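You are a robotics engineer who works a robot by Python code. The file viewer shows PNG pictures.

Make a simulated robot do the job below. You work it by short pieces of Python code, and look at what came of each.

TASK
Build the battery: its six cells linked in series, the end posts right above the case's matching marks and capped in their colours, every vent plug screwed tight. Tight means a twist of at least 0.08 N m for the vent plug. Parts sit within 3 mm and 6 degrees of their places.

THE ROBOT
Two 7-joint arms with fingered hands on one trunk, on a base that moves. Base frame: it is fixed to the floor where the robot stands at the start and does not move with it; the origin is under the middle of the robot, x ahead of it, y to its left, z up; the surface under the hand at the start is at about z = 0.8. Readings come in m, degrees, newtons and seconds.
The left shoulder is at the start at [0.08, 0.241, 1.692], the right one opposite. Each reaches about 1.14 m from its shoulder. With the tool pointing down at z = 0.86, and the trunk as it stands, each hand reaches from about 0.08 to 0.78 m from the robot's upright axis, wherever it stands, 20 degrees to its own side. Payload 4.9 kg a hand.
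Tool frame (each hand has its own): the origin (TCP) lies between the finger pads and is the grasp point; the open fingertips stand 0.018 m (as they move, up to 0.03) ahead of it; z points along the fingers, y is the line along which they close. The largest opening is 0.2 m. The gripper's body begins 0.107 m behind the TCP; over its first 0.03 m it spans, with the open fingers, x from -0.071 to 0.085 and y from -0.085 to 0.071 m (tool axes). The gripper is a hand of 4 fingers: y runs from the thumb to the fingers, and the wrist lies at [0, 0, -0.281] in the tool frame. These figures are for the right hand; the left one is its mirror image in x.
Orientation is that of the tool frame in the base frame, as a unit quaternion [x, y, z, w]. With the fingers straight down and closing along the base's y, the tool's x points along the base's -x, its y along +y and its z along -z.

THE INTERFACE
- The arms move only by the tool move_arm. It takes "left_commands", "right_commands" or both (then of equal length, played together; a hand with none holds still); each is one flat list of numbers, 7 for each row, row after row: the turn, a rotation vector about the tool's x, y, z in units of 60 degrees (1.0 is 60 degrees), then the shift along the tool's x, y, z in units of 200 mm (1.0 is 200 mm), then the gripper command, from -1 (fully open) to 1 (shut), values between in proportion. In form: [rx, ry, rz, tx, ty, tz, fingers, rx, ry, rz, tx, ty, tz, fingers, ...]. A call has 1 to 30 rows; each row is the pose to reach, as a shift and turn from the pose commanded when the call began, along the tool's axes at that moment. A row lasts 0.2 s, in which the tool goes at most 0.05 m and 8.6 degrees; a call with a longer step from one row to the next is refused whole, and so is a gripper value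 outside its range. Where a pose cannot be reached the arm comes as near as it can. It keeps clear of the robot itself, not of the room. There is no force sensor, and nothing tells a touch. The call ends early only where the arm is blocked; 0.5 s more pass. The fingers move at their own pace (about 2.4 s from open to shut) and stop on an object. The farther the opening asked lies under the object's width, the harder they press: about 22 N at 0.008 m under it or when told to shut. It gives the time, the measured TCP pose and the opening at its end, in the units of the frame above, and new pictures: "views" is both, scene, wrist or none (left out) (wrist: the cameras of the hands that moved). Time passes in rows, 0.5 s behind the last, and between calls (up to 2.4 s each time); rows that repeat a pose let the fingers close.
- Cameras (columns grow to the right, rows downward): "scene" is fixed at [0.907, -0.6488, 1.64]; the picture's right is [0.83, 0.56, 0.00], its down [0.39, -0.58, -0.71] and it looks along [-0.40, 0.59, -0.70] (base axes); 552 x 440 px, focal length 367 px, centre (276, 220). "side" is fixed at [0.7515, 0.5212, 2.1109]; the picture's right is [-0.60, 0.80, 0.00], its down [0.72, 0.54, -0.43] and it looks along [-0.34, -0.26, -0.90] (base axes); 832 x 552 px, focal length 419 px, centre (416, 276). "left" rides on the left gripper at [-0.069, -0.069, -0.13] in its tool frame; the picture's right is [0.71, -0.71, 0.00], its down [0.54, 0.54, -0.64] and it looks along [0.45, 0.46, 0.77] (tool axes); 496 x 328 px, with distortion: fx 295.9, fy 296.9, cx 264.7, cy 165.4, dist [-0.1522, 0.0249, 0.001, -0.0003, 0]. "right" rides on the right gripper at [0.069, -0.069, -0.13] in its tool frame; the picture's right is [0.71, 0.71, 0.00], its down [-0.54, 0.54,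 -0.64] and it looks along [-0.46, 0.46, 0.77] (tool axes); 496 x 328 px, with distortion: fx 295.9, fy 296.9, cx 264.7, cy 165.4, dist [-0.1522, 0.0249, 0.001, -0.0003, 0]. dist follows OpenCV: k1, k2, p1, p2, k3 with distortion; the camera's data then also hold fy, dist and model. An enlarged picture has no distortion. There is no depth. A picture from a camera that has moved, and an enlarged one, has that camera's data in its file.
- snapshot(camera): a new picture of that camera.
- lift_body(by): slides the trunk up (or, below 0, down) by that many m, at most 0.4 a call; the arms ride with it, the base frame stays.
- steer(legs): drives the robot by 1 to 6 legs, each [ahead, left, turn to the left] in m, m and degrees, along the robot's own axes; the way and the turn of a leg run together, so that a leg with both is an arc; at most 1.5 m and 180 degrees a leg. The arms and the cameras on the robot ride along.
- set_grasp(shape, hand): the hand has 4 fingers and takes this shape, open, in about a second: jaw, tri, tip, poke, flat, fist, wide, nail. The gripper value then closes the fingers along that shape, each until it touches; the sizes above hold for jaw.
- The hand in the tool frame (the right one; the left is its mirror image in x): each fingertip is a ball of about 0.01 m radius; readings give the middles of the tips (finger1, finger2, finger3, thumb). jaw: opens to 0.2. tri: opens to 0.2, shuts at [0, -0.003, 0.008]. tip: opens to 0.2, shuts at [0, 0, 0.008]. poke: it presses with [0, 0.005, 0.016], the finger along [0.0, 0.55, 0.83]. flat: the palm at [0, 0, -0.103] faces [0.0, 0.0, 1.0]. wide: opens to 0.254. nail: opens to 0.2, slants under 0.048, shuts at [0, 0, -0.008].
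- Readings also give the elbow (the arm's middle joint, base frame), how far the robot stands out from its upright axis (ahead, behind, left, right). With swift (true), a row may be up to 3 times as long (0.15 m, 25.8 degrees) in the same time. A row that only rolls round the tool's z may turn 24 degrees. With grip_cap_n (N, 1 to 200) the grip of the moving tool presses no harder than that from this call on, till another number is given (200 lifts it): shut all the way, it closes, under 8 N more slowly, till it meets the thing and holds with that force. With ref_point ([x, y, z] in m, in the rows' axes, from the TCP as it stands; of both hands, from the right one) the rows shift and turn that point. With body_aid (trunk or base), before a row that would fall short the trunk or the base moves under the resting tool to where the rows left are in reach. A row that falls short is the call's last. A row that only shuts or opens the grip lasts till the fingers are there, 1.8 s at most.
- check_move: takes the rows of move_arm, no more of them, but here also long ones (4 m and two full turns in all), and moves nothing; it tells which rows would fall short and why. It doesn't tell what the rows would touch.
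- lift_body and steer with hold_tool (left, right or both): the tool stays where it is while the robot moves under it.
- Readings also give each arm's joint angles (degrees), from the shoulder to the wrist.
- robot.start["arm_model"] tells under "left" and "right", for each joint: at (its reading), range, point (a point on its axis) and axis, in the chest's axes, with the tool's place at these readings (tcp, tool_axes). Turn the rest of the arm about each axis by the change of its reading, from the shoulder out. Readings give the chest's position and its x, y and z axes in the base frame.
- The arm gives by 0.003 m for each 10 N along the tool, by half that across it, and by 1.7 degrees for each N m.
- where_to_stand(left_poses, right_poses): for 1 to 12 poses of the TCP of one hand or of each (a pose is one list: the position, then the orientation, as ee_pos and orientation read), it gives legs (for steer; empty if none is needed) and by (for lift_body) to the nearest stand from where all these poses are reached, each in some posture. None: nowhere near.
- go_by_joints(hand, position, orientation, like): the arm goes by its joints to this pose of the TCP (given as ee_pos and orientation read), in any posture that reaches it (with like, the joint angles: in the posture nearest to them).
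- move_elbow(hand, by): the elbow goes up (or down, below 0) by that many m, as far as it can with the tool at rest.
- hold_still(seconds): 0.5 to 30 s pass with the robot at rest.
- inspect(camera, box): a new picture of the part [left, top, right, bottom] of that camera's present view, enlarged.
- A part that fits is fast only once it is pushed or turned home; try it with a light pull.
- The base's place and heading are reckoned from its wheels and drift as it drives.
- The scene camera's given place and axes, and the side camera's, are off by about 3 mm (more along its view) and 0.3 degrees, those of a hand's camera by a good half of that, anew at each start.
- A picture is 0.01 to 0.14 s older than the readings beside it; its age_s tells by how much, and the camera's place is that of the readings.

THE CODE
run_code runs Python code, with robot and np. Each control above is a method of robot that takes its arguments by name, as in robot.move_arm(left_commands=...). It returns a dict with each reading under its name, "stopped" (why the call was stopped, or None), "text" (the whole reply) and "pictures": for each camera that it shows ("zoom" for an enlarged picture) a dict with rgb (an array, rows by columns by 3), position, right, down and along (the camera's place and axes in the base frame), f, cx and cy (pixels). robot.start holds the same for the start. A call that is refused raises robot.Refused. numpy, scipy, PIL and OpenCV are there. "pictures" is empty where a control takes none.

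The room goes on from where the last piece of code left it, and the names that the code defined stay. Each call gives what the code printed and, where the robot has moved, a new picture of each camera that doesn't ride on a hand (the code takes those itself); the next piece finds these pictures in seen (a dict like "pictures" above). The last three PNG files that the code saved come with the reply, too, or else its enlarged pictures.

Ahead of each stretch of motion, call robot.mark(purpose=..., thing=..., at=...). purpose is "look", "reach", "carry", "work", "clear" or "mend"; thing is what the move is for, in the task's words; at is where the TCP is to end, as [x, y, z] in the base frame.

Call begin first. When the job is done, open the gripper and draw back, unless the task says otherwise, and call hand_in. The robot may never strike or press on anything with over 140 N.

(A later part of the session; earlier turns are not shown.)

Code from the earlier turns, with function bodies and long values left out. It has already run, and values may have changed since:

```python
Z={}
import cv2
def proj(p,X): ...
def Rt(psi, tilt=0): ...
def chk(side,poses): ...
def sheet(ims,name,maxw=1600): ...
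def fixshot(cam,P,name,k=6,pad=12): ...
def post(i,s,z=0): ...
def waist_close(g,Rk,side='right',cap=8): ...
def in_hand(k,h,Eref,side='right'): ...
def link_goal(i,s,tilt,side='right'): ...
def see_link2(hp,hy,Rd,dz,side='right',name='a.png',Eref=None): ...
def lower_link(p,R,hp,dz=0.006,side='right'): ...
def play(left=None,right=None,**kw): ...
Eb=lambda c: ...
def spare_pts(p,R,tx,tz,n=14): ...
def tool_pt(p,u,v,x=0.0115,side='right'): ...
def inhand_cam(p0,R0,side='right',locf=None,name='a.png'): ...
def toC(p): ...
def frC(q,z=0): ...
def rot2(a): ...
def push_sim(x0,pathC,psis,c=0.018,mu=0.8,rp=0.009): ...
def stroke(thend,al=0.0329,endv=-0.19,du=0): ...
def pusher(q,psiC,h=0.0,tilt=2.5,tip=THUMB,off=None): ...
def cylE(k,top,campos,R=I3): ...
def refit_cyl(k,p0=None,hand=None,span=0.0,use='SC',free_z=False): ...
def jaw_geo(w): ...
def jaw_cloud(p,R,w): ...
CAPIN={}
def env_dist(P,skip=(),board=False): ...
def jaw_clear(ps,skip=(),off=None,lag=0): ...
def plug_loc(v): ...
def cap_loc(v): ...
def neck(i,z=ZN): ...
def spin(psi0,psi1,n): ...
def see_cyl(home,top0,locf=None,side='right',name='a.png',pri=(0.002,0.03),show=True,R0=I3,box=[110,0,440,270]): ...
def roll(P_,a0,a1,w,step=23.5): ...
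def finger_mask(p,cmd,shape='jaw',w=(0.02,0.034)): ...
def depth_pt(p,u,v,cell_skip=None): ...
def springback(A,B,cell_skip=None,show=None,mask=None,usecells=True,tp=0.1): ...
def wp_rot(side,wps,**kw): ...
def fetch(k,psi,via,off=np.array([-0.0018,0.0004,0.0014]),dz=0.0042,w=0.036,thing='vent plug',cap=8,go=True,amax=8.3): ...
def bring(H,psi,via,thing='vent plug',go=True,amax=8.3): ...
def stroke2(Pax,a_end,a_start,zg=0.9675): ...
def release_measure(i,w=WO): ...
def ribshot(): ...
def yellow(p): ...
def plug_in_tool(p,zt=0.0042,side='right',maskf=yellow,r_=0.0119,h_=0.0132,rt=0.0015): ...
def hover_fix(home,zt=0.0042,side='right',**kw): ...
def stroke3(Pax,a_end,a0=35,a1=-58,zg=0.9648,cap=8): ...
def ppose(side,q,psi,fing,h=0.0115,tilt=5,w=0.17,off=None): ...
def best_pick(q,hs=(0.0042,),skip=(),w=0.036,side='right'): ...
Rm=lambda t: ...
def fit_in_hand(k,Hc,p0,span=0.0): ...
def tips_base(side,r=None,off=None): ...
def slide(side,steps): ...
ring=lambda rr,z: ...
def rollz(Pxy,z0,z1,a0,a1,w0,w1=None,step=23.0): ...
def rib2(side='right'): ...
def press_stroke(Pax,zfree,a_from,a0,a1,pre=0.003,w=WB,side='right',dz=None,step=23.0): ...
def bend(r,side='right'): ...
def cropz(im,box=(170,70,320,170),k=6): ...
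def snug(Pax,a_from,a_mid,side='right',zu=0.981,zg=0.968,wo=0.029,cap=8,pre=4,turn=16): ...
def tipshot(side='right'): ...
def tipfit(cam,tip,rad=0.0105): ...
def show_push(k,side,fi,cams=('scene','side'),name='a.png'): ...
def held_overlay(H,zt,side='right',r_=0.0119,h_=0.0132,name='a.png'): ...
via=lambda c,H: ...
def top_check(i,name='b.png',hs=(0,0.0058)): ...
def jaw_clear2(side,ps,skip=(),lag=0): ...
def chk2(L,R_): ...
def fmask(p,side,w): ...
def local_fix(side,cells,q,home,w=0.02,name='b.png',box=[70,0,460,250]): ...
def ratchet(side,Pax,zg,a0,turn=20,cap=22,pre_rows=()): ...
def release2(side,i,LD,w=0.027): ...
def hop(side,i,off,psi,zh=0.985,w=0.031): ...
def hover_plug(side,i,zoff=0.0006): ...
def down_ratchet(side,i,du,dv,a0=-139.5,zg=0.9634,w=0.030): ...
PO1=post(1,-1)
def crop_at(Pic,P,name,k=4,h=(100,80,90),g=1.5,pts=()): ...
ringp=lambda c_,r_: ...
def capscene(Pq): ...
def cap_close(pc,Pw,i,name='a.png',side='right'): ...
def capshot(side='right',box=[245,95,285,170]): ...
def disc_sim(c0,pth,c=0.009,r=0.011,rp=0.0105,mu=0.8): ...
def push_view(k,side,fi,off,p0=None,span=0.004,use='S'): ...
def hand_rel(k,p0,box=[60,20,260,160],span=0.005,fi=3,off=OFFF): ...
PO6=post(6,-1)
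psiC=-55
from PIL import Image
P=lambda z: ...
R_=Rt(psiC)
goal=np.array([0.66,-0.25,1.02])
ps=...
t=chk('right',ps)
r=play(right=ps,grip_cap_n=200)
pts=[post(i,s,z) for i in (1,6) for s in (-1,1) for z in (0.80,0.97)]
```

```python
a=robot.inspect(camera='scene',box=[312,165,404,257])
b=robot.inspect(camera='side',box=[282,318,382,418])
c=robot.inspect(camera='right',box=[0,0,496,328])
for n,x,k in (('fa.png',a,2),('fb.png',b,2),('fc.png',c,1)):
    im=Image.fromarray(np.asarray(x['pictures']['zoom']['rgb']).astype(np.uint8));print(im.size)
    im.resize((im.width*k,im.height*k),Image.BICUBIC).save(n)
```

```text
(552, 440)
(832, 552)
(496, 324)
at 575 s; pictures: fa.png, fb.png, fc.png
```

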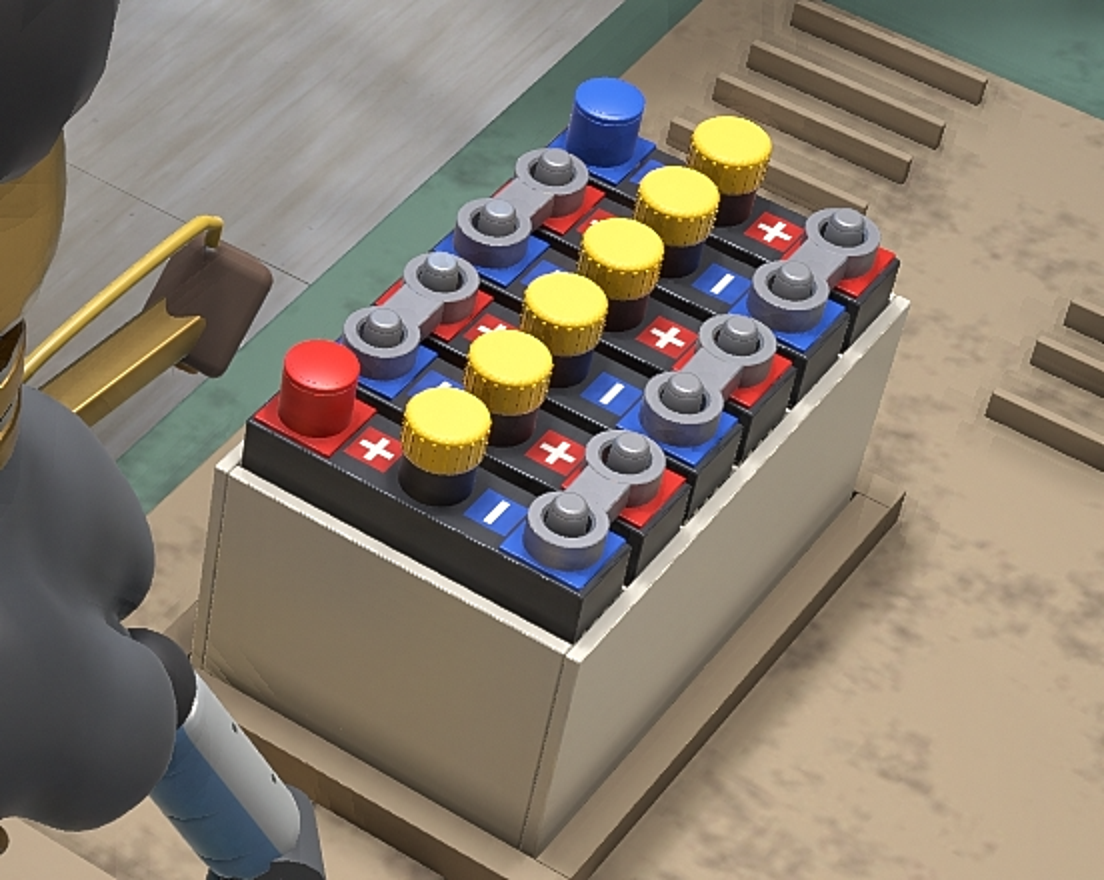

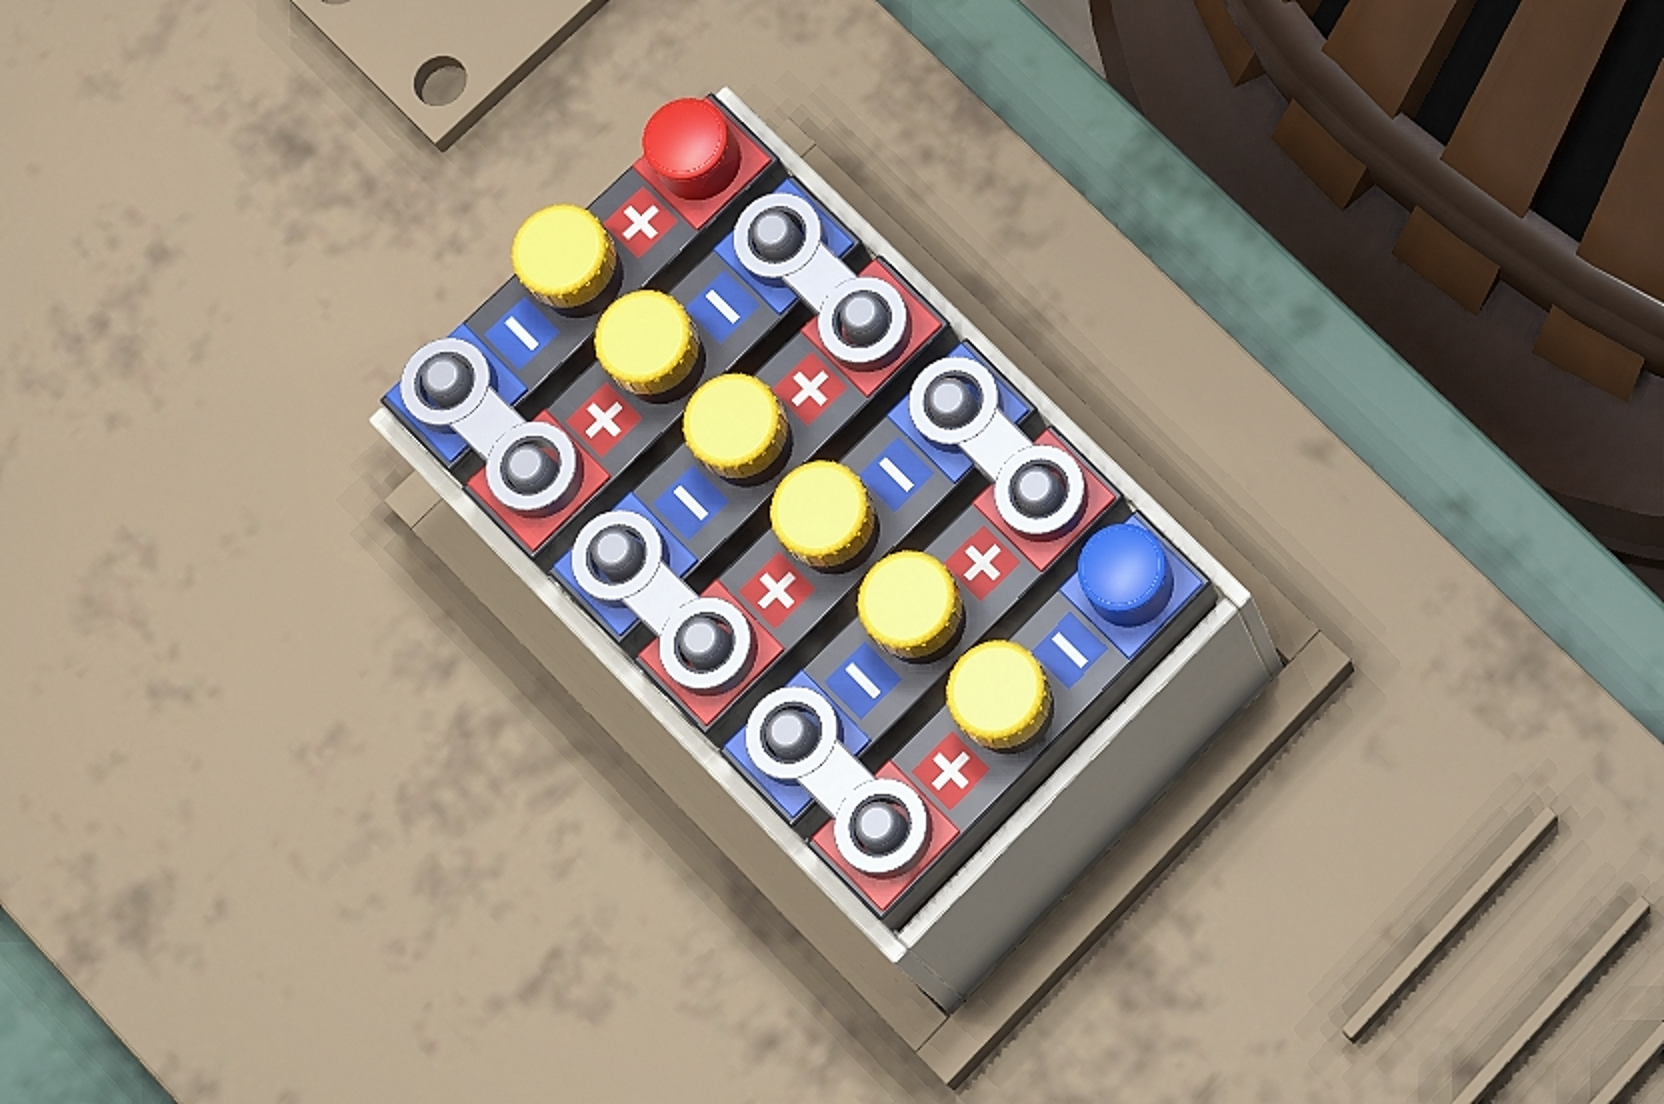

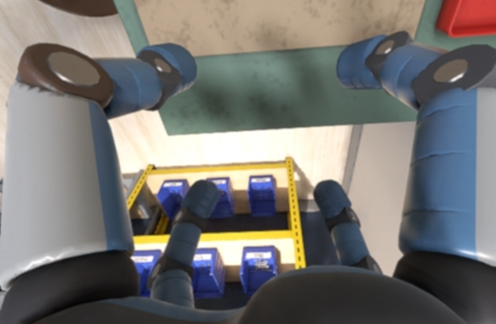

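```python
print(list(Z.keys()))
import os,glob
print(sorted(glob.glob('*.png'),key=os.path.getmtime)[:80])
# pictures whose camera was on the robot's side of the case
for k,p in Z.items():
    try:
        pos=np.array(p['position'])
        if pos[0]<0.60: print(k,np.round(pos,3),np.round(p['along'],2),np.asarray(p['rgb']).shape)
    except Exception as e: pass
```

```text
['s_case', 'c_case', 's_cells', 'left0', 'right0', 'c_mid', 'c_mid2', 'c_cells', 's_a', 's_b', 'c_d', 's_cellsA', 's_cellsB', 'c_cellsB', 'c_rh', 'c_lh', 's_rh', 'r1_a', 'c_lh2', 'R1', 'c_t1', 'c_t1L', 's_t1', 'R2', 'S', 'C', 'L1', 'C2', 'L2', 'C3', 'L1c', 'L2c', 'C3b', 'L3', 'C4', 'S4', 'C5', 'C6', 'L4', 'Ct', 'L5', 'L6', 'St', 'L7', 'C7', 'S7', 'L8', 'C8', 'L9', 'C9', 'S9', 'L10', 'C10', 'L11', 'C11', 'S11', 'L12', 'C12', 'L13', 'C13', 'S13', 'L14', 'C14', 'L15', 'C15', 'S15', 'Cb', 'Sb', 'R3', 'C20', 's_a_c', 'R2c', 'R3c', 'Stray', 'Ctray', 'R4', 'C21', 'R5', 'C22', 'R6', 'R7', 'C23', 'S23', 'Rx', 'Cx', 'R8', 'Sx', 'R9', 'Cj', 'rib0', 'rib', 'LD', 'UL', 'Cv', 'Sv', 'Hv', 'Cv2', 'LD2', 'tp', 'tmp', 'H6', 'HL', 'HLv', 'A0', 'Hh']
['left0.png', 'right0.png', 'R1.png', 'R2.png', 'S.png', 'C.png', 'l.png', 'L1.png', 'C2.png', 'c.png', 'a.png', 'b.png', 'r.png', 'cs.png', 'fa.png', 'fb.png', 'fc.png']
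right0 [ 0.592 -0.223  1.205] [ 0.45  0.45 -0.77] (328, 496, 3)
r1_a [ 0.592 -0.224  1.207] [ 0.46  0.45 -0.77] (324, 496, 3)
R1 [ 0.591 -0.222  1.207] [ 0.45  0.45 -0.77] (940, 1294, 3)
R2 [ 0.459 -0.038  1.153] [ 0.45  0.45 -0.77] (886, 1017, 3)
L3 [0.587 0.022 1.178] [ 0.49  0.33 -0.81] (767, 1192, 3)
L4 [0.585 0.007 1.067] [ 0.5   0.4  -0.77] (773, 1056, 3)
L5 [0.585 0.008 1.07 ] [ 0.5   0.4  -0.76] (773, 1056, 3)
L6 [0.577 0.357 1.059] [ 0.5   0.4  -0.77] (773, 1056, 3)
L7 [0.59 0.04 1.17] [ 0.49  0.41 -0.77] (767, 1192, 3)
L9 [0.592 0.041 1.148] [ 0.52  0.6  -0.61] (767, 1192, 3)
L12 [0.576 0.335 1.074] [ 0.48  0.18 -0.86] (773, 1056, 3)
R2c [ 0.459 -0.037  1.153] [ 0.46  0.45 -0.76] (886, 1017, 3)
R8 [ 0.587 -0.089  0.962] [ 0.23 -0.6  -0.77] (796, 1029, 3)
R9 [ 0.593 -0.108  0.965] [ 0.28 -0.58 -0.77] (796, 1029, 3)
at 575 s; pictures: none, as the robot has not moved
```

```python
p=Z['R2c'];im=np.asarray(p['rgb']).astype(np.uint8).copy()
for Pq,col in ((PO1,(255,0,0)),(PO6,(0,80,255))):
    for z in np.arange(0.84,0.95,0.005):
        u=proj(p,np.array([[Pq[0]-0.018,Pq[1]+0.002,z]]))[0]
        cv2.circle(im,(int(u[0]),int(u[1])),2,col,-1)
Image.fromarray(im).save('a.png')
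```

```text
at 575 s; pictures: a.png
```

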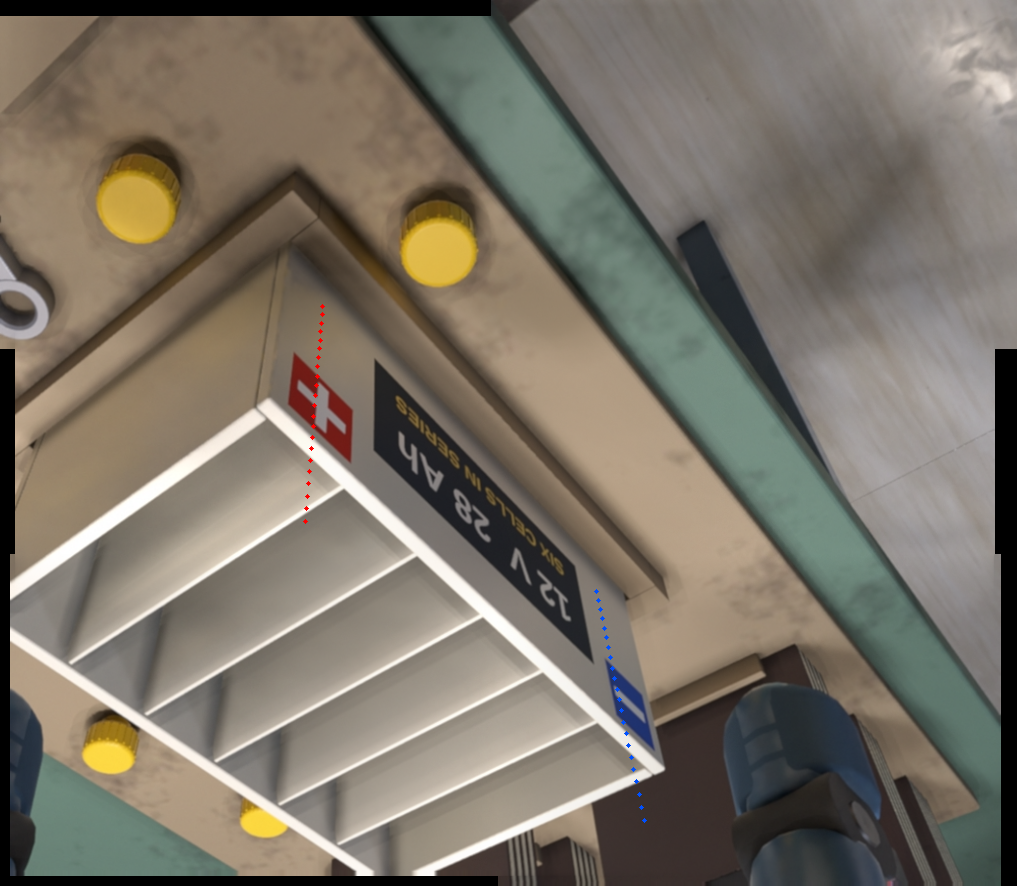

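Request:
hand_in()

```text
Handed in.
```

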